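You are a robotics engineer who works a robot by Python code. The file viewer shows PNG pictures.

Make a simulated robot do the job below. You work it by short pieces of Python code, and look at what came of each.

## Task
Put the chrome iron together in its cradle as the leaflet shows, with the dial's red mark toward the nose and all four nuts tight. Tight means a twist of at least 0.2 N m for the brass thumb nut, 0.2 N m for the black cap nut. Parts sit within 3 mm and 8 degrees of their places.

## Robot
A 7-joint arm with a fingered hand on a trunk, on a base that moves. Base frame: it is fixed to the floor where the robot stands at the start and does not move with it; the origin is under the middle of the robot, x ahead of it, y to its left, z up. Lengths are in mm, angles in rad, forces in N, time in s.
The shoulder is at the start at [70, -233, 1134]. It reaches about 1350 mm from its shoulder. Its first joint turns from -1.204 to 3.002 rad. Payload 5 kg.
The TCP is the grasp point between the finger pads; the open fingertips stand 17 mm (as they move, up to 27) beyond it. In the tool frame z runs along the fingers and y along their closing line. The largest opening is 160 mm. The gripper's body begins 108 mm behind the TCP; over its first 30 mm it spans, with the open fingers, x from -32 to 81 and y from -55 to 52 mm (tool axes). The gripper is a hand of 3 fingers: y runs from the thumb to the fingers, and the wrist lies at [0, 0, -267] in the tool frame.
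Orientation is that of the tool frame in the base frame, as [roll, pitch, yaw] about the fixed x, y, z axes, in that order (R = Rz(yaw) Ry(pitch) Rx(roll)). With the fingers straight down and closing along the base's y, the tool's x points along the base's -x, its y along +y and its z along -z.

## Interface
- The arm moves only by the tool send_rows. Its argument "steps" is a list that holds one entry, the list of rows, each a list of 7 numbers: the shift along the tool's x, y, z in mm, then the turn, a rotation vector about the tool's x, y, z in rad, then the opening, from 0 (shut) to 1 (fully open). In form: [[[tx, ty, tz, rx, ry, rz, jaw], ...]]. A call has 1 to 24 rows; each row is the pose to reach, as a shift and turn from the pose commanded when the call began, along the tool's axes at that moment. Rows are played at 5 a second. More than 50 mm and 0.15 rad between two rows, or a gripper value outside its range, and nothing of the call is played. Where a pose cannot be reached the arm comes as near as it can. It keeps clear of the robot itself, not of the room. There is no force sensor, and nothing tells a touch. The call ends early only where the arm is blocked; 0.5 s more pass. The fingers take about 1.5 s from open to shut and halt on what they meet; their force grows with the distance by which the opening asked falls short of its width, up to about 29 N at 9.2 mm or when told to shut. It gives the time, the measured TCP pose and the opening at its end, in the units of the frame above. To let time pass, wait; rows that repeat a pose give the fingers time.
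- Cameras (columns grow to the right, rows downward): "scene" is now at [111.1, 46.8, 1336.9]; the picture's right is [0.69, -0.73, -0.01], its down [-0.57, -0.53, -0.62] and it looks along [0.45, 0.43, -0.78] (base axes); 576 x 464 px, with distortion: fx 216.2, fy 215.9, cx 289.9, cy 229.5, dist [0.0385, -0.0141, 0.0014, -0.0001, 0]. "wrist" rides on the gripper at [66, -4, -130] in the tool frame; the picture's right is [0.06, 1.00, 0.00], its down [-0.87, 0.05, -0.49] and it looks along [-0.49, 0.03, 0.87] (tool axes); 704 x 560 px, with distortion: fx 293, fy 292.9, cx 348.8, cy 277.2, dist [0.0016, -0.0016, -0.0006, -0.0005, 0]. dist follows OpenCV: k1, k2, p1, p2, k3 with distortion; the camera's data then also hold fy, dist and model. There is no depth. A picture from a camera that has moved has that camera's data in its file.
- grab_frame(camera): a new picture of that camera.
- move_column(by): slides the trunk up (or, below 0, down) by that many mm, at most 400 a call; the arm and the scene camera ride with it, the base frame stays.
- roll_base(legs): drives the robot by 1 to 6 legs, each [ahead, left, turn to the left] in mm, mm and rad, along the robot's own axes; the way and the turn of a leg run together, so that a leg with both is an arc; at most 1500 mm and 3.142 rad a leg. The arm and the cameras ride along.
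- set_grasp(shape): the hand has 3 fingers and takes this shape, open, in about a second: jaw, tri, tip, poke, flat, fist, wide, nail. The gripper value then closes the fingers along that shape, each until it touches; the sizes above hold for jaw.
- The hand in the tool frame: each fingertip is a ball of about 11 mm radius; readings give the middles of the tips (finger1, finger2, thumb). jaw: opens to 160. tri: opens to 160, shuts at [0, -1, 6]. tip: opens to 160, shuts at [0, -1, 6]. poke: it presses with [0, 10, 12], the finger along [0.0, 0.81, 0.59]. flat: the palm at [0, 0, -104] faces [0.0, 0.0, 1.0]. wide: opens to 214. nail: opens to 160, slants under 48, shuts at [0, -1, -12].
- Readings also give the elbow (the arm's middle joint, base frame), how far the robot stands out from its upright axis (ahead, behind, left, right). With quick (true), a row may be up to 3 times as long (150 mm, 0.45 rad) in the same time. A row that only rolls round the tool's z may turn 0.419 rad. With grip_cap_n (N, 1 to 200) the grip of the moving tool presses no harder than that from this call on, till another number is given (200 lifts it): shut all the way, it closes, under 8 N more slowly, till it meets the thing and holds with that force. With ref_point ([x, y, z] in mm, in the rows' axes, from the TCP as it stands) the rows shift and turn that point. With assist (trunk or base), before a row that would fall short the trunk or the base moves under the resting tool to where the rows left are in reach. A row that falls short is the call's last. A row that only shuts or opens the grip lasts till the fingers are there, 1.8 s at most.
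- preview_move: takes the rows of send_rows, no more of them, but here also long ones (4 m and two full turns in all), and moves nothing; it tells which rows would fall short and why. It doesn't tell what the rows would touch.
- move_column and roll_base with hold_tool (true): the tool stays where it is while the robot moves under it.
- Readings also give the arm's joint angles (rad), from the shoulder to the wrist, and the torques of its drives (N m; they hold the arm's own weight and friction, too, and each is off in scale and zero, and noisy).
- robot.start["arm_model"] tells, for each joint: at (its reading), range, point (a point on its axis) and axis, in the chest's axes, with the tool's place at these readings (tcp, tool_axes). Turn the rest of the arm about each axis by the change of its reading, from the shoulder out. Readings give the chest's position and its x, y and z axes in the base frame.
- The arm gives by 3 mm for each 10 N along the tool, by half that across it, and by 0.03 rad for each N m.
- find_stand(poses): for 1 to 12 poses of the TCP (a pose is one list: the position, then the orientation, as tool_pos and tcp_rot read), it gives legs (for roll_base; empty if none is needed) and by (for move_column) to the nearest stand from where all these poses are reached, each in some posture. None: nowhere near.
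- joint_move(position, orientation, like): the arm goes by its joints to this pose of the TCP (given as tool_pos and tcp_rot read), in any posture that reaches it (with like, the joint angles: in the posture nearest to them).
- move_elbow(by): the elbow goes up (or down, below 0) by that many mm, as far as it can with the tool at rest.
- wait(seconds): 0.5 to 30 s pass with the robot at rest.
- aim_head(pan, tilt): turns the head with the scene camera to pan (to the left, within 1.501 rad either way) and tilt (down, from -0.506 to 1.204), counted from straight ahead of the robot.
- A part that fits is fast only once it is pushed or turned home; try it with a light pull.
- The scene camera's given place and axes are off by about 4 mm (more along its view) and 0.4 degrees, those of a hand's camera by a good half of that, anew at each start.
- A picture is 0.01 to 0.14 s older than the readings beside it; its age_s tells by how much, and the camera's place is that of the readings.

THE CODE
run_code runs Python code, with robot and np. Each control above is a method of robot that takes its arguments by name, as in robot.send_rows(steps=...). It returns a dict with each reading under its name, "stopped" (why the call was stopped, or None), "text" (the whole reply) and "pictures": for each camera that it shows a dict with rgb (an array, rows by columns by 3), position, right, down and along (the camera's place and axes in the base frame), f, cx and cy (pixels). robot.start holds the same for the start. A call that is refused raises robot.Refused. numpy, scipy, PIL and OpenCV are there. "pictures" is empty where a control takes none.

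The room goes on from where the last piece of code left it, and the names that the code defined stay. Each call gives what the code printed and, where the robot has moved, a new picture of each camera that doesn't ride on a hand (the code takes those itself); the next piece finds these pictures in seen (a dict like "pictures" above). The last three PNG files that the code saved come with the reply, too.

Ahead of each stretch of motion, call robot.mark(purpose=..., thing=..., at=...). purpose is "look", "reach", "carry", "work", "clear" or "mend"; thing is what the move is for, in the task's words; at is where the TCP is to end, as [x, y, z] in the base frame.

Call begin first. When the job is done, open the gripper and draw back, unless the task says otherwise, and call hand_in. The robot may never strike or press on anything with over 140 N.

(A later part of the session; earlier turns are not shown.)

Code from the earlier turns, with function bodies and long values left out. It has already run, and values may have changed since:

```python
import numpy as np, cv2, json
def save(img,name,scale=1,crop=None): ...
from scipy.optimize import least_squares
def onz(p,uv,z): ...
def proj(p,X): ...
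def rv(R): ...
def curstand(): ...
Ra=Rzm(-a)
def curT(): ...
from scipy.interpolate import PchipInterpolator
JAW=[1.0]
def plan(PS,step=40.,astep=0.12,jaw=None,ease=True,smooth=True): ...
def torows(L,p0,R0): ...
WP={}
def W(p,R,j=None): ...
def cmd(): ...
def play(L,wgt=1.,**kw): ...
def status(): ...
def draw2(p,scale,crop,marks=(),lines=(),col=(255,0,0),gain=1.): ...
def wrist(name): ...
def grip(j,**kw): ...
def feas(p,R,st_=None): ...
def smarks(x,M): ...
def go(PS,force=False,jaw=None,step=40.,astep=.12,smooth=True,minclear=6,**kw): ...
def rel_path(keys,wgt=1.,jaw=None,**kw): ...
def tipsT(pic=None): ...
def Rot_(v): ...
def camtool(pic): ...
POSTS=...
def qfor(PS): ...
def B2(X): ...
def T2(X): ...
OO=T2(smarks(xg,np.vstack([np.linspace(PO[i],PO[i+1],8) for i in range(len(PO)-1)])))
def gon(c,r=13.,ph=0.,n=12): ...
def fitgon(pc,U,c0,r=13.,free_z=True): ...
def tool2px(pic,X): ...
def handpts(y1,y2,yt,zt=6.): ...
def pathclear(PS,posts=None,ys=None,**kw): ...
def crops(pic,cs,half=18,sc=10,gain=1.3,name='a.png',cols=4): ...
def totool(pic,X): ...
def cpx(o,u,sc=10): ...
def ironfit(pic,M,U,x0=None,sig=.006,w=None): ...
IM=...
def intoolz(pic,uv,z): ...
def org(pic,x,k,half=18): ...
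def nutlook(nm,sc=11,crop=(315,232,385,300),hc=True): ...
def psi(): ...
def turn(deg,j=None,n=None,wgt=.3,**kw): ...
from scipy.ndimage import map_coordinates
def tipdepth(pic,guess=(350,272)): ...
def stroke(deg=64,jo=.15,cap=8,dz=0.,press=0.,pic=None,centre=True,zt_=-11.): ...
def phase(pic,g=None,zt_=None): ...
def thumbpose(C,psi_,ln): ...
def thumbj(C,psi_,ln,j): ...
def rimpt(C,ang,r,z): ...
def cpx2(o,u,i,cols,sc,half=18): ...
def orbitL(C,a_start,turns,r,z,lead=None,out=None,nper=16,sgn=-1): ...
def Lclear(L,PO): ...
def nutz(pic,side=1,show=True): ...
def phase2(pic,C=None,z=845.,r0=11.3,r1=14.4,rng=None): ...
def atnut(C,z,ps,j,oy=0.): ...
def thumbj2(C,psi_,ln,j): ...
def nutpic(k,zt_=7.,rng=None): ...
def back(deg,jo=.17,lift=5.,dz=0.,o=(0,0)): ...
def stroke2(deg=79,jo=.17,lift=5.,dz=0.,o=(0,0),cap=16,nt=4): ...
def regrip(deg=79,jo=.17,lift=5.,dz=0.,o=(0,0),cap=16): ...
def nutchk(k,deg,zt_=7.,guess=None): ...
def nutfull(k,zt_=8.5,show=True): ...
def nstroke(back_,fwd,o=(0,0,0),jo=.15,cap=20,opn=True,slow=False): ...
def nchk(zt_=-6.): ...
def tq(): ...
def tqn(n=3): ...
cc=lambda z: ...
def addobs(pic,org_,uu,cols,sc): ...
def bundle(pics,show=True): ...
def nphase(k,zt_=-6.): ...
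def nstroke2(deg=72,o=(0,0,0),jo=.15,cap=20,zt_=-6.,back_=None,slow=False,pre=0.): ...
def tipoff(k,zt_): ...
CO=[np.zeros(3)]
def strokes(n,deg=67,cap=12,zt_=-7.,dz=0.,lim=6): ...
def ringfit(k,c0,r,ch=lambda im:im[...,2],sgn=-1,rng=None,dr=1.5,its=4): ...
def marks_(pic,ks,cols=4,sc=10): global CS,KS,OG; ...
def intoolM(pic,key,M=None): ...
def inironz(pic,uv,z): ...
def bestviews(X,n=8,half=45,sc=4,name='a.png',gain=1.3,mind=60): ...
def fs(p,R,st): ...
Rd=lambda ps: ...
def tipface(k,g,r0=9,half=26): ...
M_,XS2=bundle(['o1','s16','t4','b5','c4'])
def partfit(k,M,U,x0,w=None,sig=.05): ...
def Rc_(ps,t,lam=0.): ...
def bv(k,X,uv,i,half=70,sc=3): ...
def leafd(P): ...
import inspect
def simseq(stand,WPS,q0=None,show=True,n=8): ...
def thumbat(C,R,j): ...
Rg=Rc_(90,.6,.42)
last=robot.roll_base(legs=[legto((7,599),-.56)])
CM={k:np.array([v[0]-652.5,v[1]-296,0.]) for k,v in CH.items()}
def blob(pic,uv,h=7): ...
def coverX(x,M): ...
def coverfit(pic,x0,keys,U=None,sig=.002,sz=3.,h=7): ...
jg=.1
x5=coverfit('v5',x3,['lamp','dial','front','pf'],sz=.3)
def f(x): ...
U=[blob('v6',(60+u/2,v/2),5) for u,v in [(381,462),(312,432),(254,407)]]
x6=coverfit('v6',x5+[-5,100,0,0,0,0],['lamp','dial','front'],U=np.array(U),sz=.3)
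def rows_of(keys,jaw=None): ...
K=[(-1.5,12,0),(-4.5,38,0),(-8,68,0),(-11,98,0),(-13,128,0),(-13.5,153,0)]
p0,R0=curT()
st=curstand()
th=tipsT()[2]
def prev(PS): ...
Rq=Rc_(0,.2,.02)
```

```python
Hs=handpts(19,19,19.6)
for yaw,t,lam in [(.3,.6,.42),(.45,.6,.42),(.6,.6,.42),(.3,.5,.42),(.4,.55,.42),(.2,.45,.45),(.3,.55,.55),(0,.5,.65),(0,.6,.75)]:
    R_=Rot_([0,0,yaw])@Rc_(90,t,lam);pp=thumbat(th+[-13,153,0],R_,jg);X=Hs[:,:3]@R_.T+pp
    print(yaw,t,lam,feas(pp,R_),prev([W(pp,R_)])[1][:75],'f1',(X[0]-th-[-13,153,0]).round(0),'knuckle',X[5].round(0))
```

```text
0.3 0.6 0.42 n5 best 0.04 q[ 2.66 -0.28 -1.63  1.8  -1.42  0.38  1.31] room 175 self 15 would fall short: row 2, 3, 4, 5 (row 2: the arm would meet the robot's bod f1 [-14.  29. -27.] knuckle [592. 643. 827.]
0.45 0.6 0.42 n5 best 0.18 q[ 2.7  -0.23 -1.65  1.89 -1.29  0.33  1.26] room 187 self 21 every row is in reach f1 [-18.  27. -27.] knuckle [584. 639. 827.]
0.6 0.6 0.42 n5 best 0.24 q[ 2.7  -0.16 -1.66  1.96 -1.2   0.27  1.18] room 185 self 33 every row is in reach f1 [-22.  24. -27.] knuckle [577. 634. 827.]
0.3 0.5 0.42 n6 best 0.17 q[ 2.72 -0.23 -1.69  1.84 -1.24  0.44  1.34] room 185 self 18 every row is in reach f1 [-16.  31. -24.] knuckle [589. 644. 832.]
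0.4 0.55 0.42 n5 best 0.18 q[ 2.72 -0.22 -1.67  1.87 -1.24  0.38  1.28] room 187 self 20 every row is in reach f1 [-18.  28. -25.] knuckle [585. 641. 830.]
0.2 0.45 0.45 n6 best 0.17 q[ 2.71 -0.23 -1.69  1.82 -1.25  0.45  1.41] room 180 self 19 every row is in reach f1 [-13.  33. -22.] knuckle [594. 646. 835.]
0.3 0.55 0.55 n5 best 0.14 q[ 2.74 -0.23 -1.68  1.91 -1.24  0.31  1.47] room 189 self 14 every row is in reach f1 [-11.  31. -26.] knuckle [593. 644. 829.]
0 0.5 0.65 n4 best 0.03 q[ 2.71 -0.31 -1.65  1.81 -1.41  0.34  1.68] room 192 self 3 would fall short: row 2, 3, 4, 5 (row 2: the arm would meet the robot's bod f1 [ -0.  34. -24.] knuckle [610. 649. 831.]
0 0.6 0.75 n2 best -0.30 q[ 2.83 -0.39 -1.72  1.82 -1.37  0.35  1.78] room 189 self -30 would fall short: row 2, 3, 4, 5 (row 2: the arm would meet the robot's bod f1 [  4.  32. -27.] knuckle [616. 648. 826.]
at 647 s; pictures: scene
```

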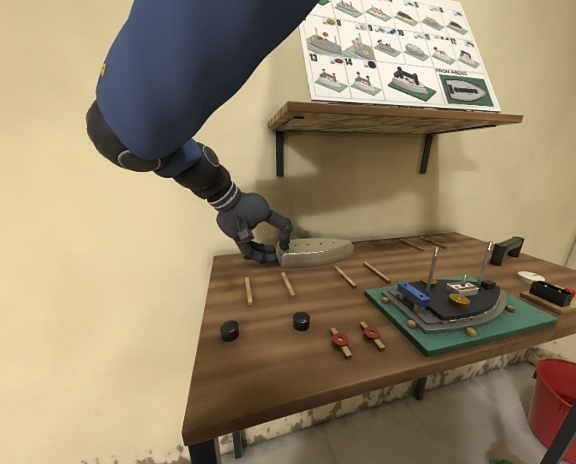

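```python
K=[((-1.5,12,0),.05),((-4.5,38,0),.14),((-8,68,0),.23),((-11,98,0),.32),((-13,128,0),.40),((-13.5,153,0),.46)]
keys=[(k,(0,0,y),th) for k,y in K]
tx=robot.preview_move(steps=[rows_of(keys)])['text'].split('\n')[0];print(tx)
if tx.startswith('every'):
    robot.mark(purpose='work',thing='chrome cover',at=(curT()[0]+B2([-21,153,0])).tolist())
    rel_path(keys,wgt=.3)
    print(tipsT().round(1),last['fingertips']);wrist('v7')
    save(draw2(camtool('v7'),2,(60,0,560,400)),'a.png')
```

```text
every row is in reach
t 648.2 tcp [609.5 609.1 841.2] z [ 0.552 -0.369 -0.748] y [-0.153  0.837 -0.526] meas-cmd [-0.6  0.3  3.6] [-11.6  -1.8  -5.9] open 17.1 
   q [2.77, -0.244, -1.691, 1.892, -1.211, 0.37, 1.279] tq [17.5, 23.51, 8.15, -9.44, 0.83, -0.1, -0.08] clear 66 
[[598.2 616.8 820.3]
 [622.3 628.  833.2]
 [614.3 590.7 848.6]] [[14.6, 19.2, 6.6], [-15.0, 18.1, 6.1], [0.4, -20.0, 3.9]]
at 648 s; pictures: scene, a.png
```

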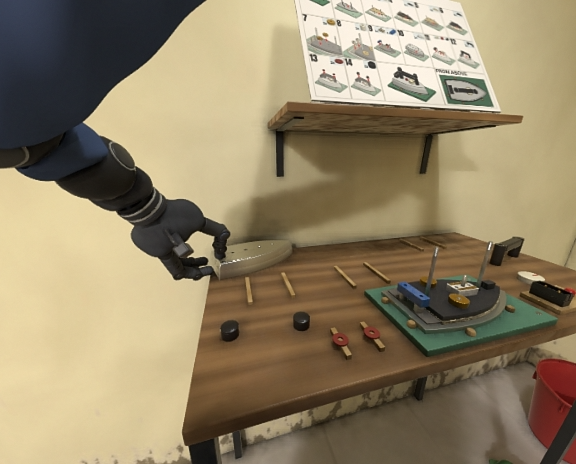

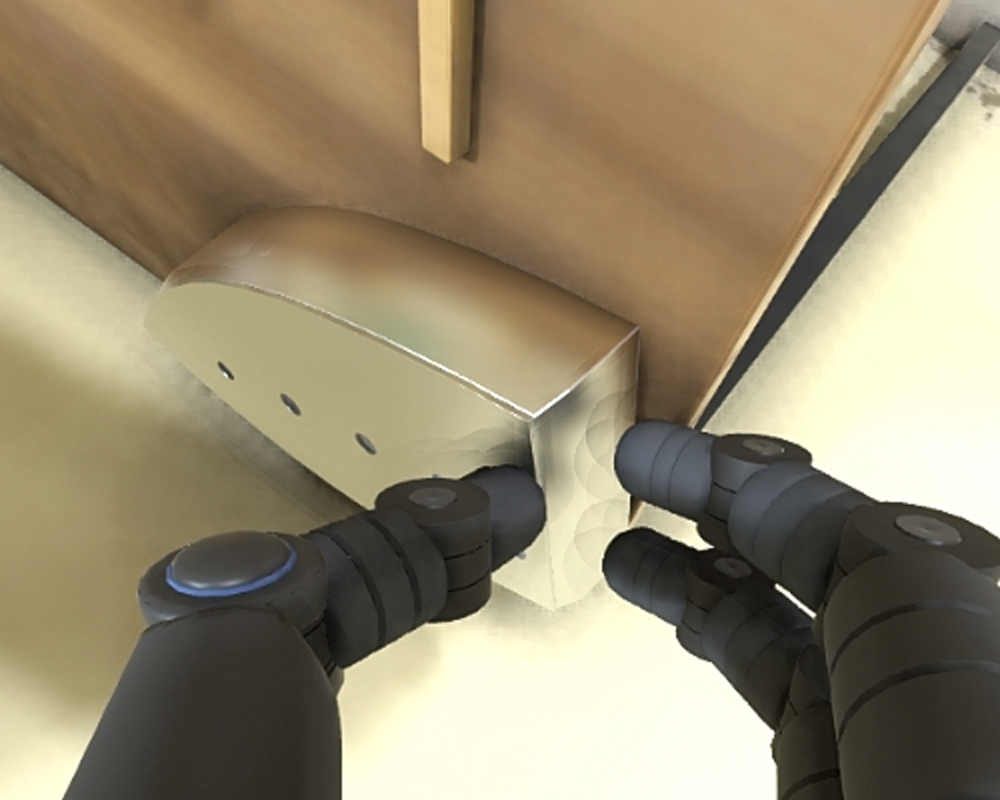

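```python
U=[blob('v7',(60+u/2,v/2),5) for u,v in [(365,442),(290,405),(226,371)]]
x7=coverfit('v7',np.array([635,560,838.3,0,0,.3]),['lamp','dial','front'],U=np.array(U),sz=.3)
print(coverX(x7,CM['pn']),coverX(x7,[[-48.4,47,-36.3],[48.4,47,-36.3],[0,-167,-36.3],[55,-10,0],[52,-45,0],[44,-80,0]]).round(1),T2(onz(camtool('v7'),(60+638/2,327/2),802.1)))
print(CO if np.size(CO)<200 else np.shape(CO))
print('stick',T2(onz(camtool('v7'),(60+438/2,158/2),809)))
```

```text
v7 [643.584 563.499 838.231   0.001   0.      0.287] res [[0.1, -0.0], [-0.1, -0.0], [-0.1, 0.1]]
[621.071 585.004 838.25 ] [[583.8 594.9 802. ]
 [676.7 622.3 802. ]
 [690.9 403.4 801.8]
 [699.2 569.5 838.2]
 [706.2 535.1 838.2]
 [708.4 499.2 838.2]] [582.377 594.609 802.1  ]
[array([0., 0., 0.])]
stick [568.099 538.438 809.   ]
at 648 s; pictures: none, as the robot has not moved
```

```python
th=tipsT()[2];Rnow=Ra.T@curT()[1]
for yaw,t,lam in [(.24,.5,.42),(.24,.45,.42),(.24,.42,.45)]:
    R_=Rot_([0,0,yaw])@Rc_(90,t,lam);Rcmd=Rot_([0,0,.46])@Rg;w_=rv(R_@Rcmd.T)
    keys=[(np.array([-16,-3,0])*u,w_*u,th) for u in (.15,.45,.75,1.)]
    tx=robot.preview_move(steps=[rows_of(keys)])['text'].split('\n')[0];print(yaw,t,lam,tx[:150])
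    if tx.startswith('every'):break
if tx.startswith('every'):
    robot.mark(purpose='work',thing='chrome cover',at=(curT()[0]+B2([-12,-2,0])).tolist())
    rel_path(keys,wgt=.3)
    print(tipsT().round(1),last['fingertips']);wrist('v8')
    save(draw2(camtool('v8'),2,(60,0,560,400)),'a.png')
```

```text
0.24 0.5 0.42 every row is in reach
t 649.5 tcp [597.6 606.3 841.9] z [ 0.465 -0.386 -0.797] y [-0.021  0.895 -0.445] meas-cmd [ 0.3 -0.6  2.5] [-8.4 -1.5  4.3] open 16.5 
   q [2.751, -0.248, -1.677, 1.843, -1.265, 0.473, 1.391] tq [16.69, 22.52, 6.81, -7.39, 0.1, 1.8, 0.04] clear 75 
[[587.3 617.7 822.1]
 [613.3 623.5 835.1]
 [600.5 587.3 845.4]] [[14.6, 19.2, 6.6], [-15.0, 18.1, 6.1], [0.3, -18.7, 5.9]]
at 649 s; pictures: scene, a.png
```

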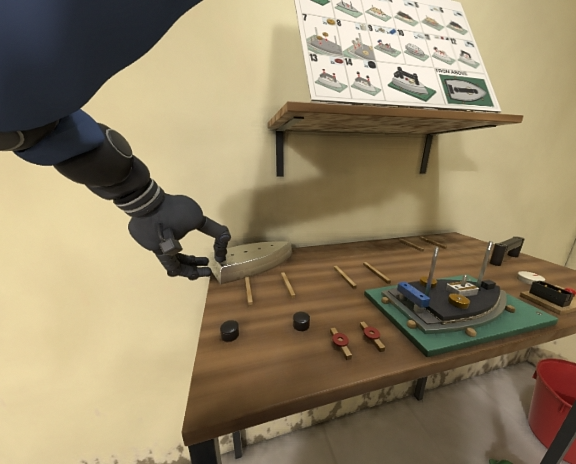

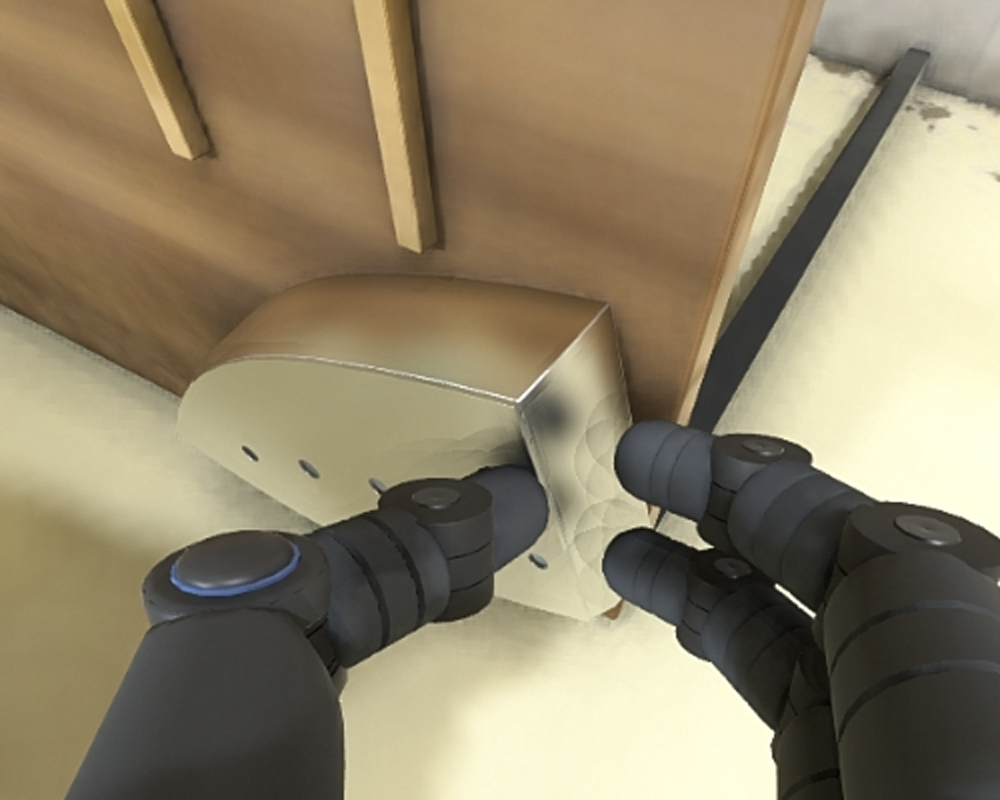

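```python
U=[blob('v8',(60+u/2,v/2),5) for u,v in [(537,561),(308,468),(250,453)]]
x8=coverfit('v8',np.array([635,560,838.3,0,0,.3]),['pf','dial','front'],U=np.array(U),sz=.3)
print(coverX(x8,CM['pn']),coverX(x8,[[-48.4,47,-36.3],[48.4,47,-36.3],[0,-167,-36.3],[0,-43,0],[55,-10,0],[52,-45,0],[44,-80,0]]).round(1),T2(onz(camtool('v8'),(60+609/2,304/2),802.1)))
print('stick',T2(onz(camtool('v8'),(60+410/2,250/2),809)),T2(onz(camtool('v8'),(60+185/2,157/2),809)))
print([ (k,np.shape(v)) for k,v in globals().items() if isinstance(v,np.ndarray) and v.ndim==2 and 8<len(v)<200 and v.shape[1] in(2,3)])
```

```text
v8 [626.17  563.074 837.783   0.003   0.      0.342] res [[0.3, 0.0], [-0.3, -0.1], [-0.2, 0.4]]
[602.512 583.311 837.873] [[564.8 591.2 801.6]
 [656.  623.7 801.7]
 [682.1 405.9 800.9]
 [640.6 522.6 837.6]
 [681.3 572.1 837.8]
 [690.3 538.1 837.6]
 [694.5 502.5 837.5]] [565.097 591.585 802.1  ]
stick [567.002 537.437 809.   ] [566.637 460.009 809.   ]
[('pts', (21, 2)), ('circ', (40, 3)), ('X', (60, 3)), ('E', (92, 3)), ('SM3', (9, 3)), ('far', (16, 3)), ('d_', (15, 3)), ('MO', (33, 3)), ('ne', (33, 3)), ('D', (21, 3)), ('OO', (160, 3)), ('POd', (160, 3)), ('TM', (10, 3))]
at 649 s; pictures: none, as the robot has not moved
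```

```python
pc=camtool('v8')
print([T2(onz(pc,(60+u/2,v/2),801.6)).round(1) for u,v in [(5,306),(90,351),(175,395)]])
print([T2(onz(pc,(60+u/2,v/2),801.6)).round(1) for u,v in [(819,10),(760,200),(700,400)]])
# near outline of the skirt's foot, in the cover's frame
Rx=Rot_(x8[3:])
for u,v in [(609,304),(560,295),(500,284),(440,277),(390,273),(340,274)]:
    print(((T2(onz(pc,(60+u/2,v/2),801.6))-x8[:3])@Rx).round(1))
print('top',[((T2(onz(pc,(60+u/2,v/2),837.8))-x8[:3])@Rx).round(1)[:2].tolist() for u,v in [(517,404),(450,386),(380,370),(320,360),(270,356),(230,360),(200,375),(181,402)]])
print('outline',np.round(OO[::8],1).tolist())
for t in (.1,.15,.2):
    Rq=Rot_([0,0,.36])@Rc_(0,t,.03);print(t,feas((633,522,825),Rq),prev([W((600,575,880),Rot_([0,0,.24])@Rc_(60,.3,.3)),W((625,525,875),Rq),W((633,522,825),Rq)]))
```

```text
[array([715.5, 215.2, 801.6]), array([716.8, 283.4, 801.6]), array([717. , 347.6, 801.6])]
[array([505.5, 618.5, 801.6]), array([532.7, 618.9, 801.6]), array([581.8, 620.2, 801.6])]
[-47.7  46.9 -36.3]
[-49.6  33.2 -36.3]
[-52.1  15.  -36.2]
[-53.7  -5.5 -36.2]
[-54.7 -24.6 -36.1]
[-54.2 -47.  -36. ]
top [[-43.3, 41.0], [-45.9, 22.4], [-48.0, 0.1], [-48.8, -22.2], [-48.2, -44.8], [-44.8, -68.3], [-36.8, -94.9], [-21.7, -126.8]]
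outline [[548.7, 69.9, 807.3], [544.9, 55.3, 807.3], [538.9, 36.2, 807.3], [532.4, 17.3, 807.3], [524.0, -1.0, 807.3], [513.5, -18.5, 807.3], [500.8, -35.3, 807.3], [485.2, -51.1, 807.3], [472.0, -62.4, 807.3], [454.9, -75.2, 807.3], [450.2, -73.6, 807.3], [444.5, -53.0, 807.3], [441.1, -36.0, 807.3], [438.4, -13.9, 807.3], [438.6, 7.1, 807.3], [441.1, 27.4, 807.3], [445.7, 47.0, 807.3], [452.1, 66.0, 807.3], [459.1, 84.7, 807.3], [465.0, 98.5, 807.3]]
0.1 n26 best 0.32 q[ 2.54 -0.08 -1.85  1.66 -1.15  0.84  2.43] room 20 self 64 (15, 'every row is in reach')
0.15 n23 best 0.29 q[ 2.57 -0.11 -1.86  1.66 -1.16  0.83  2.43] room 32 self 61 (15, 'every row is in reach')
0.2 n21 best 0.27 q[ 2.59 -0.13 -1.87  1.67 -1.17  0.81  2.43] room 45 self 58 (15, 'every row is in reach')
at 649 s; pictures: scene
```

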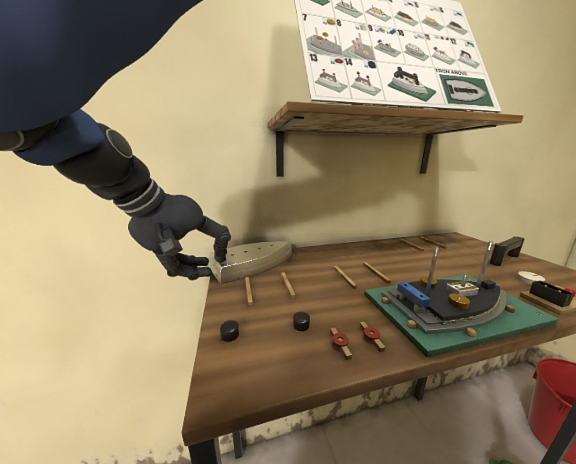

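```python
robot.mark(purpose='work',thing='chrome cover',at=(curT()[0]+B2([-8,0,0])).tolist())
th=tipsT()[2]
rel_path([((-3,-.5,0),(0,0,-.015),th),((-8.3,-1.5,0),(0,0,-.04),th),((-8.3,-1.5,1.5),(0,0,-.04),th),((-8.3,-1.5,12),(0,0,-.04),th)],wgt=.5)
wrist('v9');print(tipsT().round(1))
save(draw2(camtool('v9'),2,(60,0,560,400)),'a.png')
```

```text
t 651.4 tcp [587.7 605.5 852.6] z [ 0.44  -0.402 -0.803] y [ 0.014  0.897 -0.441] meas-cmd [-1.8 -0.   1.1] [-3.9  7.5  0.7] open 16.0 
   q [2.791, -0.248, -1.691, 1.836, -1.248, 0.529, 1.414] tq [22.28, 29.5, 7.75, -13.46, -1.26, -0.9, 0.01] clear 87 
[[577.8 617.4 833. ]
 [604.1 622.  845.7]
 [589.6 585.  857.4]]
at 651 s; pictures: scene, a.png
```

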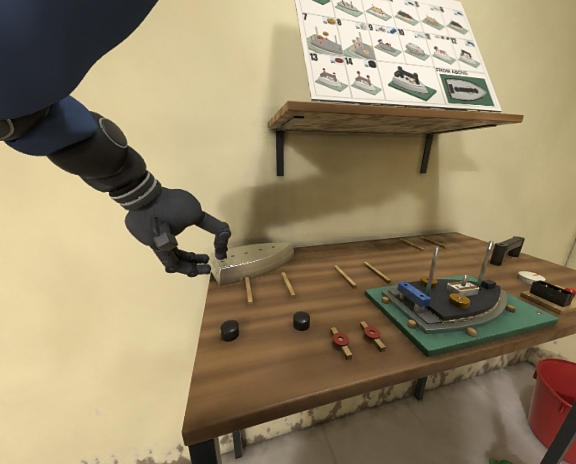

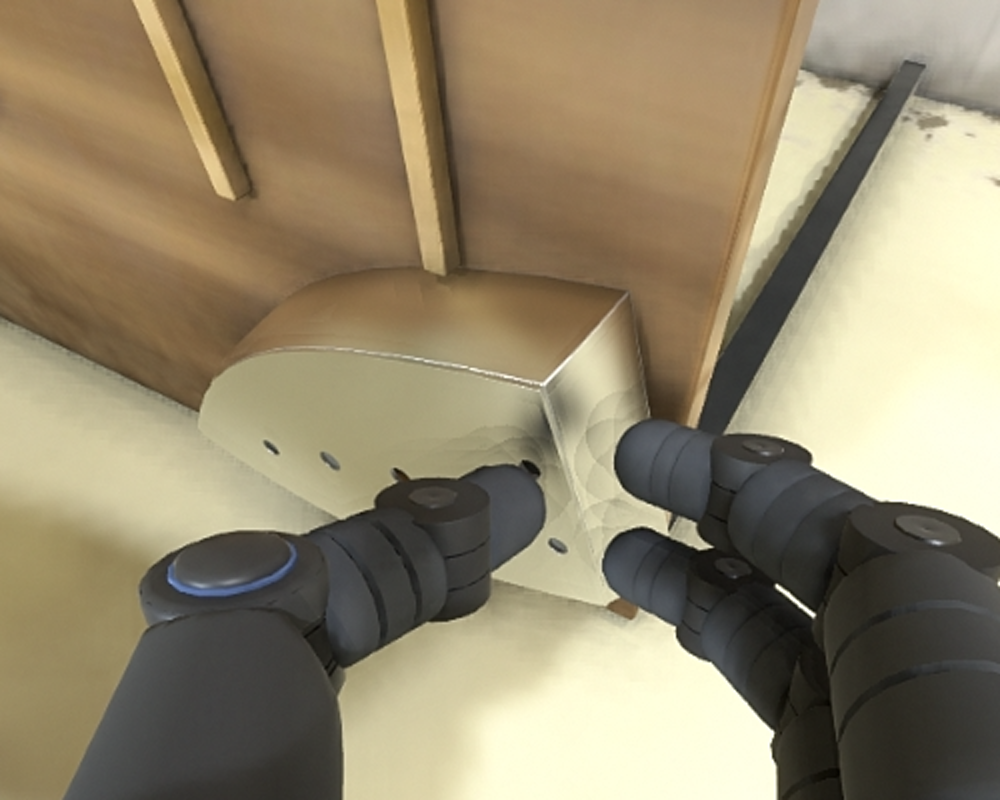

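```python
U=[blob('v9',(60+u/2,v/2),5) for u,v in [(558,546),(330,461),(270,447)]]
x9=coverfit('v9',x8-[8,0,0,0,0,0],['pf','dial','front'],U=np.array(U),sz=.3)
print('stick',T2(onz(camtool('v9'),(60+435/2,272/2),809)))
OY=np.array([47,33,15,-5.5,-25,-47,-68,-95,-127,-150,-167]);OW=np.array([47.9,49.8,52.1,53.8,54.7,54.0,50.5,42.5,27.5,13,1])
hw=PchipInterpolator(OY[::-1],OW[::-1])
yy=np.linspace(-167,47,400);w=hw(yy);wt=np.clip(w-5.5*np.sqrt(1+np.gradient(w,yy)**2),0,None)*(yy<41.5)
At=2*wt.sum()*(yy[1]-yy[0]);yt=(wt*yy).sum()/wt.sum();ds=np.sqrt(1+np.gradient(w,yy)**2)*(yy[1]-yy[0])*2
As=(ds.sum()+96)*36;ys_=((ds*yy).sum()+96*47)*36/As;print(At,yt,As,ys_,(At*yt+As*ys_)/(At+As),(w*yy).sum()/w.sum())
def covergrip(x,yc=-43,t=.15,lam=.06,h=21,dx=0.):
    R=Rot_([0,0,x[5]])@Rc_(0,t,lam);C=coverX(x,[dx,yc,-36.3+h]);return C-R@[0,0,6.],R
def coverclear(p,R,j,x):
    y=11+80*j;H=handpts(y,y,y+1);X=H[:,:3]@R.T+p;Q=(X-x[:3])@Rot_(x[3:])
    z=np.clip(Q[:,2],-36.3,0);ins=np.interp(z,[-36.3,-9.8,0],[0,2.3,5.3]);yq=np.clip(Q[:,1],-167,47-ins)
    d=np.sqrt(np.maximum(np.abs(Q[:,0])-(hw(yq)-ins),0)**2+(Q[:,1]-yq)**2+(Q[:,2]-z)**2)-H[:,3]
    return d.min().round(1),(X[:,0]+H[:,3]).max().round(1),(X[:,2]-H[:,3]).min().round(1)
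jo=.68;pg,Rq=covergrip(x9,dx=-1.5);print(pg,coverclear(pg,Rq,jo,x9))
S=[W((598,585,878),Rot_([0,0,.24])@Rc_(70,.38,.34),.2),W(pg+[-10,12,62],Rot_([0,0,x9[5]])@Rc_(14,.18,.12),.62),W(pg+[-2,0,36],Rq,jo)]
L=pathclear(S)
for p_,R_,j_ in L: print(T2(p_).round(0),round(j_,2),coverclear(T2(p_),Ra.T@R_,j_,x9))
```

```text
v9 [617.494 562.166 838.187   0.001   0.      0.3  ] res [[-0.3, 0.1], [0.3, -0.4], [0.2, 0.0]]
stick [565.738 536.07  809.   ]
15147.914232673002 -41.394881215864444 19862.605550831013 -44.6111557921927 -43.219578296850784 -41.79124304795207
[628.171 521.405 828.785] (np.float64(0.9), np.float64(712.6), np.float64(807.1))
{}
rows 14 err 0.0 clear min 42 end 42 q end [ 2.49 -0.08 -1.7   1.6  -1.41  0.76  2.39] | every row is in reach
[590. 602. 858.] 0.12 (np.float64(10.7), np.float64(617.1), np.float64(828.6))
[593. 594. 869.] 0.15 (np.float64(10.4), np.float64(622.6), np.float64(839.6))
[597. 587. 877.] 0.19 (np.float64(14.0), np.float64(628.1), np.float64(848.3))
[600. 580. 880.] 0.23 (np.float64(16.0), np.float64(634.1), np.float64(852.5))
[603. 574. 883.] 0.29 (np.float64(18.3), np.float64(641.5), np.float64(856.0))
[605. 567. 885.] 0.34 (np.float64(21.3), np.float64(649.8), np.float64(859.5))
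[607. 560. 887.] 0.39 (np.float64(24.9), np.float64(658.3), np.float64(863.1))
[609. 554. 888.] 0.44 (np.float64(28.3), np.float64(666.6), np.float64(866.5))
[612. 548. 890.] 0.5 (np.float64(31.5), np.float64(674.9), np.float64(869.7))
[614. 541. 890.] 0.55 (np.float64(33.8), np.float64(683.3), np.float64(870.5))
[617. 535. 891.] 0.6 (np.float64(34.0), np.float64(691.6), np.float64(869.2))
[620. 530. 887.] 0.64 (np.float64(31.4), np.float64(699.6), np.float64(865.0))
[624. 524. 873.] 0.67 (np.float64(20.2), np.float64(707.1), np.float64(850.8))
[626. 521. 865.] 0.68 (np.float64(14.8), np.float64(710.6), np.float64(843.1))
at 651 s; pictures: scene
```

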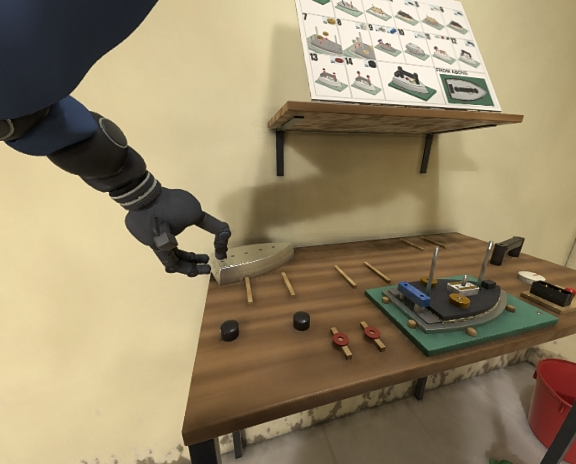

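```python
jo=.71;pg,Rq=covergrip(x9,dx=-.5,lam=.04,h=20)
S=[W((599,583,873),Rot_([0,0,.24])@Rc_(68,.38,.34),.22),W(pg+[-10,12,54],Rot_([0,0,x9[5]])@Rc_(14,.18,.1),.64),W(pg+[-1,0,32],Rq,jo)]
robot.mark(purpose='reach',thing='chrome cover',at=B2(pg).tolist())
print(min(coverclear(T2(p_),Ra.T@R_,j_,x9)[0] for p_,R_,j_ in plan(S)))
go(S);wrist('v10');print(tipsT().round(1))
save(draw2(camtool('v10'),1.8,(0,0,704,560),marks=[B2(coverX(x9,m)) for m in CM.values()]),'a.png')
```

```text
8.5
rows 14 err 0.0 clear min 38 end 38 q end [ 2.48 -0.1  -1.71  1.59 -1.42  0.78  2.37] | every row is in reach
t 654.8 tcp [628.  520.8 859.5] z [ 0.088 -0.129 -0.988] y [0.954 0.297 0.046] meas-cmd [-1.6 -0.9  0.6] [-2.1  1.3  1.6] open 111.7 
   q [2.588, -0.103, -1.826, 1.63, -1.223, 0.855, 2.45] tq [33.92, 21.2, 10.9, -12.24, -0.23, -0.37, -0.18] clear 51 
[[687.8 554.7 853. ]
 [697.2 525.3 858.1]
 [563.7 499.4 851.9]]
at 655 s; pictures: scene, a.png
```

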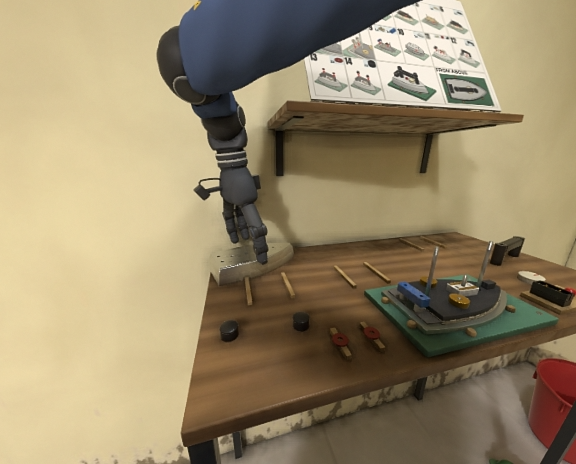

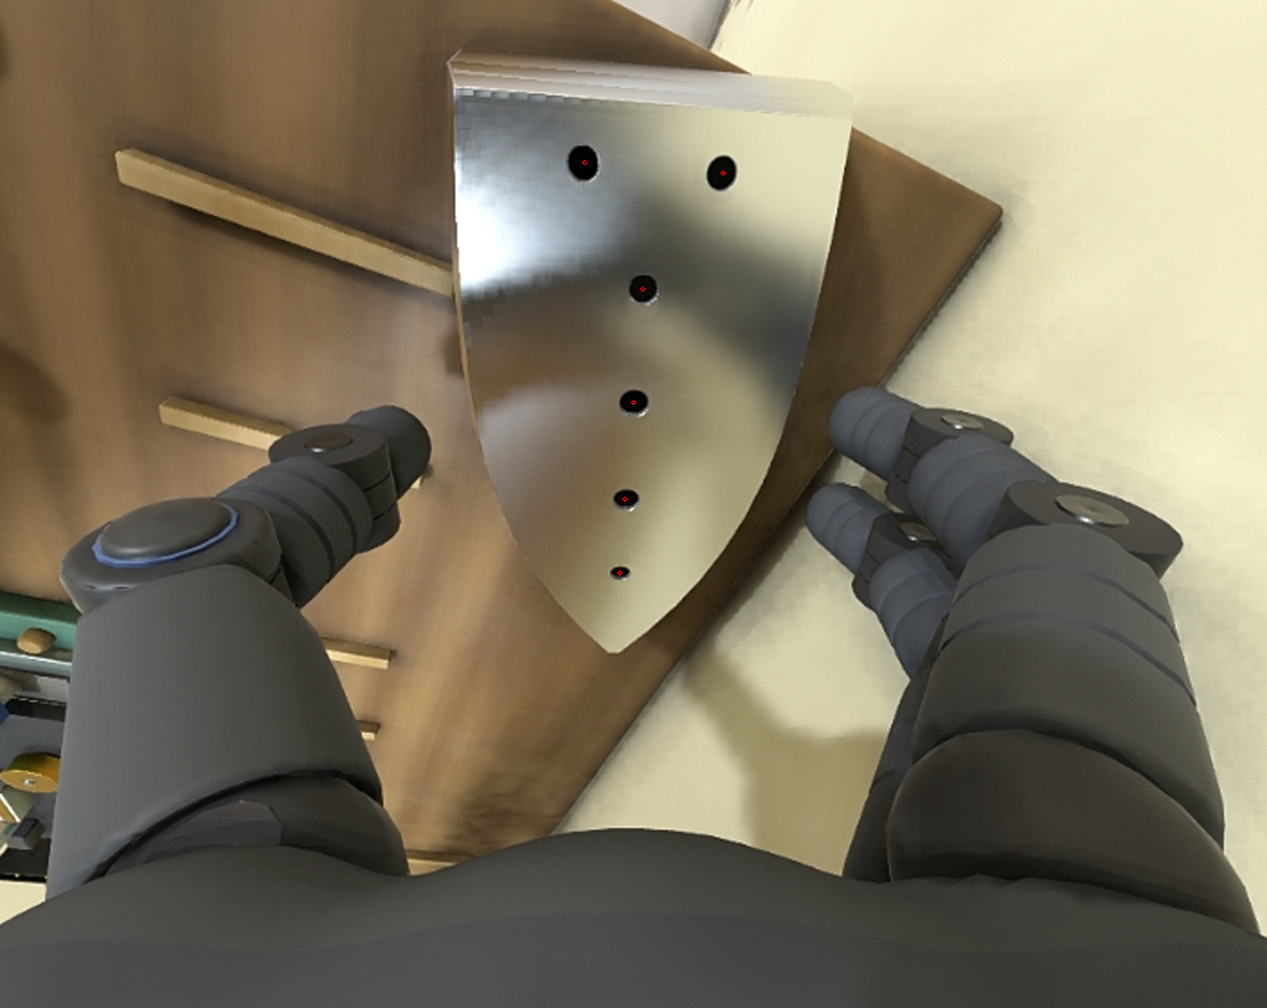

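```python
def holeuv(pic,uv,rpx=12):
    """centre of a dark hole: ellipse through the half-level contour"""
    im=WP[pic]['rgb'].astype(float).mean(2);u=np.array(uv,float)
    for it in range(3):
        P=[]
        for t in np.radians(np.arange(0,360,10)):
            rr=np.arange(0,rpx,.1);v=map_coordinates(im,[u[1]+rr*np.sin(t),u[0]+rr*np.cos(t)],order=1);bg=np.median(v[-15:]);i=np.argmax(v>(v.min()+bg)/2+0*v)
            k=np.where((v>(v.min()+bg)/2)&(np.arange(len(v))>v.argmin()))[0];P.append(u+rr[k[0] if len(k) else -1]*np.array([np.cos(t),np.sin(t)]))
        e=cv2.fitEllipse(np.array(P,np.float32));u=np.array(e[0])
    return u,e[1]
pc=camtool('v10');keys=list(CM);HU={k:holeuv('v10',proj(pc,B2(coverX(x9,CM[k]))),13 if k!='front' else 9) for k in keys}
U=np.array([HU[k][0] for k in keys]);print({k:(v[0].round(1).tolist(),np.round(v[1],1).tolist()) for k,v in HU.items()})
for z in (837.,838.):
    P=np.array([T2(onz(pc,u,z)) for u in U]);ax=P[2]-P[5];Lr=np.linalg.norm(ax);ps=np.arctan2(-ax[0],ax[1]);print(z,Lr,ps,P[2],((P-P[2])@Rot_([0,0,ps]))[:,:2].round(2).tolist())
print('table corner',T2(onz(pc,(1001/1.8,207/1.8),801.4)),[T2(onz(pc,(u/1.8,v/1.8),801.4)).round(1) for u,v in [(885,380),(680,660),(560,825)]])
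```

```text
{'pf': ([400.5, 95.7], [16.0, 19.6]), 'pn': ([323.4, 90.0], [16.6, 19.8]), 'rear': ([356.7, 159.8], [14.9, 15.5]), 'lamp': ([351.7, 222.6], [12.5, 15.8]), 'dial': ([347.4, 276.4], [9.6, 13.9]), 'front': ([344.1, 317.6], [6.5, 10.2])}
837.0 107.13785664479146 0.3013617299242039 [617.737 562.052 837.   ] [[16.23, 27.02], [-16.06, 26.99], [0.0, 0.0], [-0.01, -33.1], [0.04, -70.37], [0.0, -107.14]]
838.0 106.38890060010249 0.3013617299242048 [617.572 562.308 838.   ] [[16.11, 26.83], [-15.95, 26.81], [0.0, 0.0], [-0.01, -32.87], [0.04, -69.88], [0.0, -106.39]]
table corner [718.308 613.812 801.4  ] [array([721.5, 553.7, 801.4]), array([721.9, 368.2, 801.4]), array([723.2, 122.5, 801.4])]
at 655 s; pictures: none, as the robot has not moved
```

```python
CM={'pf':np.array([16.,26.7,0]),'pn':np.array([-16.,26.7,0]),'rear':np.zeros(3),'lamp':np.array([0,-32.7,0]),'dial':np.array([0,-69.6,0]),'front':np.array([0,-106.,0])}
x10=coverfit('v10',x9,keys,U=U,sz=3,sig=.004)
pg,Rq=covergrip(x10,t=.12,lam=.01,h=17.3,dx=0);print(pg,coverclear(pg,Rq,jo,x10))
Rp=Rc_(0,.12,.01)
S=[W(pg,Rq),W(pg+[-6,0,22],Rq),W((545,520,900),Rot_([0,0,.2])@Rp),W((466,470,945),Rot_([0,0,.1])@Rp),W((457,350,952),Rp),W((457,225,952),Rp),W((384,213,952),Rp),W((384,213,842),Rp)]
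for k in (6,7,8):
    L=pathclear(S[:k],posts={q:POSTS[q] for q in('rear','front')})
Q=qfor(S);print(Q[::3].round(2))
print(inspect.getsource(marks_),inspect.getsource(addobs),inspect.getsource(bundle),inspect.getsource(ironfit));print(IM if 'IM' in globals() else '',M_)
```

```text
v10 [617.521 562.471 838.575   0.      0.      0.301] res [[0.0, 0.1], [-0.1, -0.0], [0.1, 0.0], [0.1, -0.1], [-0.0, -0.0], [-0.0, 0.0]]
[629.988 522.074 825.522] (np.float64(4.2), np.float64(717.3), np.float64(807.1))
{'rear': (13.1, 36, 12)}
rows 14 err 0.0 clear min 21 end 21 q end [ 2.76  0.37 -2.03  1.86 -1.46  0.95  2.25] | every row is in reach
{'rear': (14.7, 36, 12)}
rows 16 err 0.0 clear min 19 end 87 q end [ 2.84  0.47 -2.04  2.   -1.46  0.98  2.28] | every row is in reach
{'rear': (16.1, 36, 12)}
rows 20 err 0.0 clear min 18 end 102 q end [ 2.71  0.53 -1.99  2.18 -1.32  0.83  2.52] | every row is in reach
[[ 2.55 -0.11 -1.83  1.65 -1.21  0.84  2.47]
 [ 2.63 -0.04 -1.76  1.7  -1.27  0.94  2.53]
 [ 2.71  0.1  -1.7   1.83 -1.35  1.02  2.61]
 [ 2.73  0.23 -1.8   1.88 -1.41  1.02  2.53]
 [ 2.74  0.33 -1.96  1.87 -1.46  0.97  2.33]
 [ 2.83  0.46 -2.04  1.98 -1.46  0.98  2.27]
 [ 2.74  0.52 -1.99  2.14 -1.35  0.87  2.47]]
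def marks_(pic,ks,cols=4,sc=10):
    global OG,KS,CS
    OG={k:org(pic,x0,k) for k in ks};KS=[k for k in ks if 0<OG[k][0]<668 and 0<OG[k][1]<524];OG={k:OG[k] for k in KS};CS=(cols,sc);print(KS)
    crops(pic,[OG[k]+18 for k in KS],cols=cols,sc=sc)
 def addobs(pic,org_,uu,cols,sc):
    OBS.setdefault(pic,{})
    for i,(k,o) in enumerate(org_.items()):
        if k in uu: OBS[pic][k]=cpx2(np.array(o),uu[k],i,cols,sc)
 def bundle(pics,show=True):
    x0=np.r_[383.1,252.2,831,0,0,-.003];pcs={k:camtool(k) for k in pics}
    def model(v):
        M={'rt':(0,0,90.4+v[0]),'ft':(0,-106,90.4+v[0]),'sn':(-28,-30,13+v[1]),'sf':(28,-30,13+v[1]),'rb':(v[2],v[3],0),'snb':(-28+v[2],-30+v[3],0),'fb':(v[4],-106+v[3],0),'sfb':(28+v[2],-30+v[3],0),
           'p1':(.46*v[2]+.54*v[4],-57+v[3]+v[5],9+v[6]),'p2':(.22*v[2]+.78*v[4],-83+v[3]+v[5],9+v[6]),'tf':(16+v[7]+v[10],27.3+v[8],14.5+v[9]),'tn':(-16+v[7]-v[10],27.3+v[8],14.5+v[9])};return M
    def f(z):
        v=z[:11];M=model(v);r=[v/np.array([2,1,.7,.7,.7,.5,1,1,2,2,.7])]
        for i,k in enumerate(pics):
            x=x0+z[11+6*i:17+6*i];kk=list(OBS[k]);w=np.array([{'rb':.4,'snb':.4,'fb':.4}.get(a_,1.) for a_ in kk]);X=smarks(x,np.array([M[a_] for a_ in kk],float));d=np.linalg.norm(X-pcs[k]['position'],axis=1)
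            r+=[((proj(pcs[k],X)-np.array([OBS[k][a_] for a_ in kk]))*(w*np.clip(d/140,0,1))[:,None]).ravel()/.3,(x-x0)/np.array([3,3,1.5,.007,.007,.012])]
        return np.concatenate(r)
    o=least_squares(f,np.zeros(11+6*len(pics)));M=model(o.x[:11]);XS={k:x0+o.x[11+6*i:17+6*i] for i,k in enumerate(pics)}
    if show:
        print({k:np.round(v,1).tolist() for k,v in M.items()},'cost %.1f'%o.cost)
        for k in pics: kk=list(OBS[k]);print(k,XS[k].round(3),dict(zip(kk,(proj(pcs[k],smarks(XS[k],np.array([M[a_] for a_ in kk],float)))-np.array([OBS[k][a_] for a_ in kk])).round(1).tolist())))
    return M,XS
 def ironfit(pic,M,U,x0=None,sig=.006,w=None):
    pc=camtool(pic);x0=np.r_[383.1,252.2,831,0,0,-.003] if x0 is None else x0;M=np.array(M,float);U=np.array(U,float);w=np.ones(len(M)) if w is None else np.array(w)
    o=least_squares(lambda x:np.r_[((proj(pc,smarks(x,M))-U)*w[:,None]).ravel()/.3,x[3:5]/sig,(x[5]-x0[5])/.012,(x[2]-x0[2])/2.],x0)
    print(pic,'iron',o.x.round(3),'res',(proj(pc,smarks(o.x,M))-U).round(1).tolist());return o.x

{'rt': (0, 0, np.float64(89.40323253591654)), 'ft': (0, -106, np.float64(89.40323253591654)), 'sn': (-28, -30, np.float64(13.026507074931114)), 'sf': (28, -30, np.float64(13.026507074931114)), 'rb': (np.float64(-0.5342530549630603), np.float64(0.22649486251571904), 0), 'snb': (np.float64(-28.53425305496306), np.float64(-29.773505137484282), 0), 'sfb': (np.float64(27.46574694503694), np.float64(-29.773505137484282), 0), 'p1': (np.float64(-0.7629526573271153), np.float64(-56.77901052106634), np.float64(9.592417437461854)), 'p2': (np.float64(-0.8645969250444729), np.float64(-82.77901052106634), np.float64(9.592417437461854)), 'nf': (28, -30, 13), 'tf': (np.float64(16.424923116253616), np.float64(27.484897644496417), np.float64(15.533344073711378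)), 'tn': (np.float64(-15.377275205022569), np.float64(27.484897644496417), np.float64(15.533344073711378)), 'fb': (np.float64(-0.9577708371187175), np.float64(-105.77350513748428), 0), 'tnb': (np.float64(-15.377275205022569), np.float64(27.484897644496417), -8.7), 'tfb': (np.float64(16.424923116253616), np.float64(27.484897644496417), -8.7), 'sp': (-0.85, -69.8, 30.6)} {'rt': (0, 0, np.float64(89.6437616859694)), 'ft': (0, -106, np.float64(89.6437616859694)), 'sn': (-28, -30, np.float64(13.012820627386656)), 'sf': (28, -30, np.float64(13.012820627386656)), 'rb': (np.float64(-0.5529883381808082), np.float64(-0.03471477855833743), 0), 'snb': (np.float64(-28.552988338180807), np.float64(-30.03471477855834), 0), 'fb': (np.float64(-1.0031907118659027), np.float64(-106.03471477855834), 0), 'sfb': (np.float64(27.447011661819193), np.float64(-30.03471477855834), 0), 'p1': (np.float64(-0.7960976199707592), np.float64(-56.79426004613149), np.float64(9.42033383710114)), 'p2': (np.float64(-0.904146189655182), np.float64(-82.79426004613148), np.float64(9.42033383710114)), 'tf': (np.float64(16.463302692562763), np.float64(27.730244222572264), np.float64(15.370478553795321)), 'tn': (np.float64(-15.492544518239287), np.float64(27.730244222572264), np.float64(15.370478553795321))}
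at 655 s; pictures: scene
```

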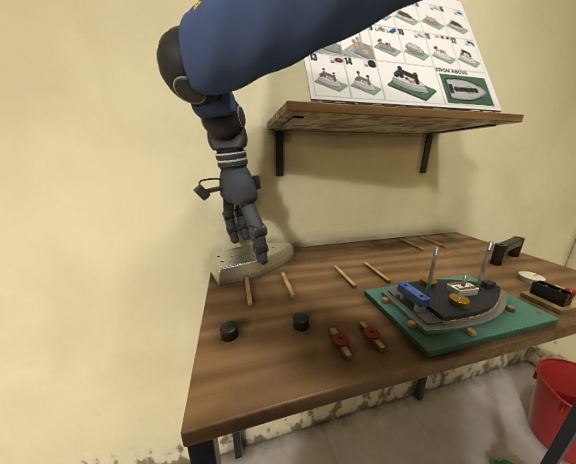

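```python
pg,Rq=covergrip(x10,t=.12,lam=.01,h=17.,dx=-.8)
def inhand(pic,x0t,keys=keys,h=None):
    """cover pose in the tool frame"""
    P=WP[pic];U=np.array([holeuv(pic,tool2px(pic,coverX(x0t,CM[k])),{'front':10,'dial':13}.get(k,16))[0] for k in keys]);M=np.array([CM[k] for k in keys]);pc=camtool(pic)
    f=lambda x:(proj(pc,coverX(x,M)@P['tR'].T+P['tp'])-U).ravel()/.3
    o=least_squares(lambda x:np.r_[f(x),(x[3:]-x0t[3:])/.1],x0t);return o.x,(f(o.x)*.3).round(1)
def totool(pic,x):
    P=WP[pic];Rt=Ra.T@P['tR'];return np.r_[Rt.T@(x[:3]-T2(P['tp'])),rv(Rt.T@Rot_(x[3:]))]
def totable(pic,xt):
    P=WP[pic];Rt=Ra.T@P['tR'];return np.r_[T2(P['tp'])+Rt@xt[:3],rv(Rt@Rot_(xt[3:]))]
go([W(pg,Rq,jo)],step=14)
wrist('v11');xt11,r=inhand('v11',totool('v11',x10));print(totable('v11',xt11).round(3),r,tipsT().round(1))
save(draw2(camtool('v11'),1.8,(0,0,704,560)),'a.png')
```

```text
rows 4 err 0.0 clear min 24 end 24 q end [ 2.54 -0.11 -1.83  1.64 -1.21  0.85  2.47] | every row is in reach
t 656.1 tcp [629.5 523.3 824. ] z [ 0.046 -0.111 -0.993] y [0.956 0.293 0.012] meas-cmd [-1.1  0.5 -0.4] [-1.3 -0.4 -1.7] open 111.7 
   q [2.539, -0.112, -1.834, 1.641, -1.206, 0.846, 2.473] tq [36.28, 22.88, 11.59, -12.92, -0.36, -0.15, 0.03] clear 25 
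[616.598 564.075 837.177  -0.009   0.016   0.302] [ 0.1  0.1 -0.3  0.   0.2 -0.1  0.1 -0.3 -0.   0.1 -0.1  0.1] [[689.1 557.2 815.6]
 [698.6 527.6 819.8]
 [564.8 502.3 818.7]]
at 656 s; pictures: scene, a.png
```

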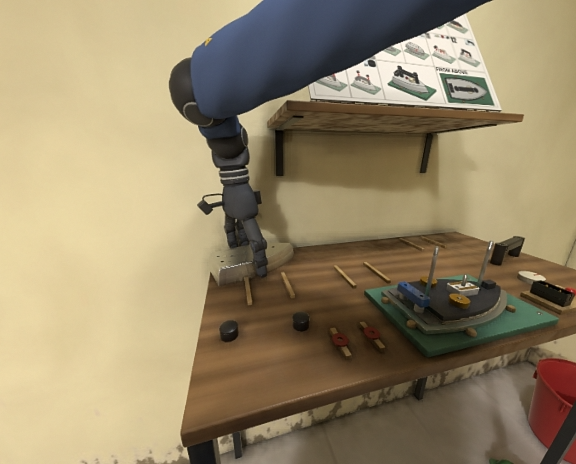

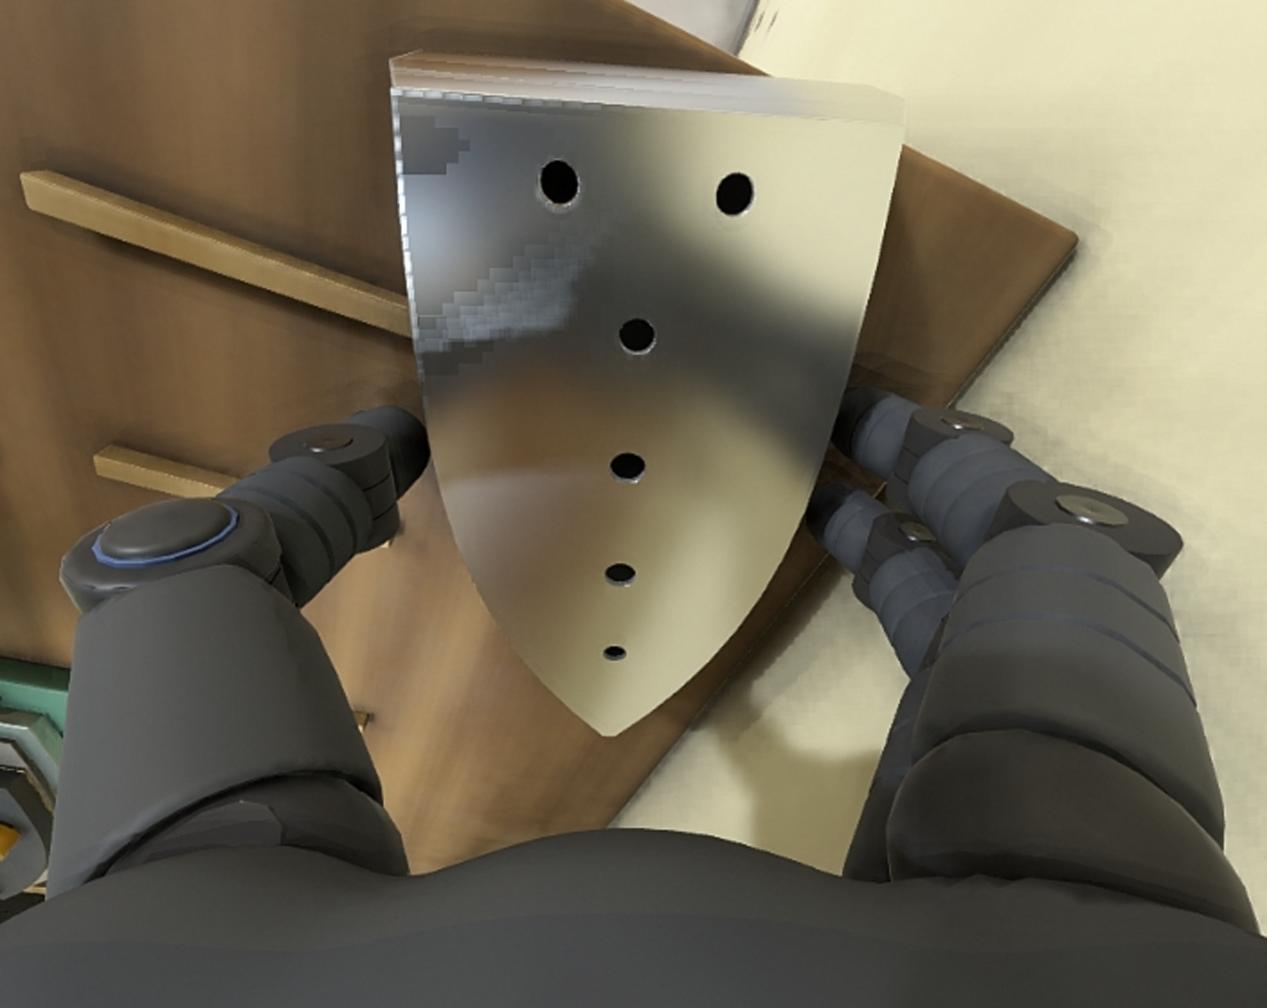

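```python
import time
pc=camtool('v11');U11=np.array([holeuv('v11',tool2px('v11',coverX(xt11,CM[k])),{'front':10,'dial':13}.get(k,16))[0] for k in keys])
x11=coverfit('v11',x10,keys,U=U11,sz=3,sig=.0005)
CM0=dict(CM)
for k,u in zip(keys,U11): CM[k]=(T2(onz(pc,u,x11[2]))-x11[:3])@Rot_([0,0,x11[5]])
print({k:v.round(2).tolist() for k,v in CM.items()})
xt11=totool('v11',np.r_[x11[:3],0,0,x11[5]]);print(xt11.round(3))
robot.mark(purpose='carry',thing='chrome cover',at=B2([384,211,842]).tolist())
grip(0.,grip_cap_n=6)
rel_path([((0,0,3),),((-1,0,11),),((-4,0,20),)],wgt=1.)
wrist('v12');xt12,r=inhand('v12',xt11);d=rv(Rot_(xt11[3:]).T@Rot_(xt12[3:]));print((xt12-xt11)[:3].round(1),d.round(3),r,last['fingertips'])
if abs(d[0])<.03 and abs(d[1])<.05 and abs(xt12[2]-xt11[2])<5:
    S=[W((545,520,900),Rot_([0,0,.2])@Rp),W((466,470,945),Rot_([0,0,.1])@Rp),W((457,350,953),Rp),W((457,225,953),Rp)]
    play(plan(S));status()
    wrist('v13');xt13,r=inhand('v13',xt12);print((xt13-xt11)[:3].round(1),rv(Rot_(xt11[3:]).T@Rot_(xt13[3:])).round(3),r,last['fingertips'])
    x0=np.r_[383.8,254,832.3,0,0,-.008]
    save(draw2(camtool('v13'),2,(0,0,704,560),marks=[smarks(x0,[M_[k]])[0] for k in('rt','ft','rb','fb','sn')]),'a.png')
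else: save(draw2(camtool('v12'),1.8,(0,0,704,560)),'a.png')
```

```text
v11 [616.538 564.134 837.648  -0.      0.      0.303] res [[0.4, 0.2], [-0.6, -0.1], [0.1, 0.1], [0.1, -0.1], [0.0, -0.0], [-0.0, -0.3]]
{'pf': [15.85, 26.75, 0.0], 'pn': [-15.81, 26.69, 0.0], 'rear': [-0.06, 0.05, 0.0], 'lamp': [-0.03, -32.75, 0.0], 'dial': [-0.0, -69.61, 0.0], 'front': [0.03, -106.3, 0.0]}
[ 40.894  -0.215 -18.682  -2.161  -2.148   0.117]
opening 104.5 tips [[15.8, 62.9, 5.6], [-14.2, 60.1, 6.6], [0.0, -67.2, 4.8]]
t 658.4 tcp [627.9 522.7 843.9] z [ 0.049 -0.111 -0.993] y [0.956 0.294 0.014] meas-cmd [ 1.3 -0.2 -0.4] [-1.  -3.3 -1. ] open 95.8 
   q [2.564, -0.108, -1.827, 1.625, -1.227, 0.873, 2.45] tq [36.25, 20.62, 11.06, -12.26, -0.5, 0.31, -0.17] clear 36 
[ 1.4 -1.1  0.3] [ 0.001 -0.251 -0.046] [-1.3 -2.4  0.2 -0.1  3.7  4.9 -3.9 -2.2  3.  -0.4 -1.9  0.3] [[15.3, 58.8, 6.0], [-14.9, 56.6, 5.4], [-0.6, -57.8, 4.9]]
at 658 s; pictures: scene, a.png
```

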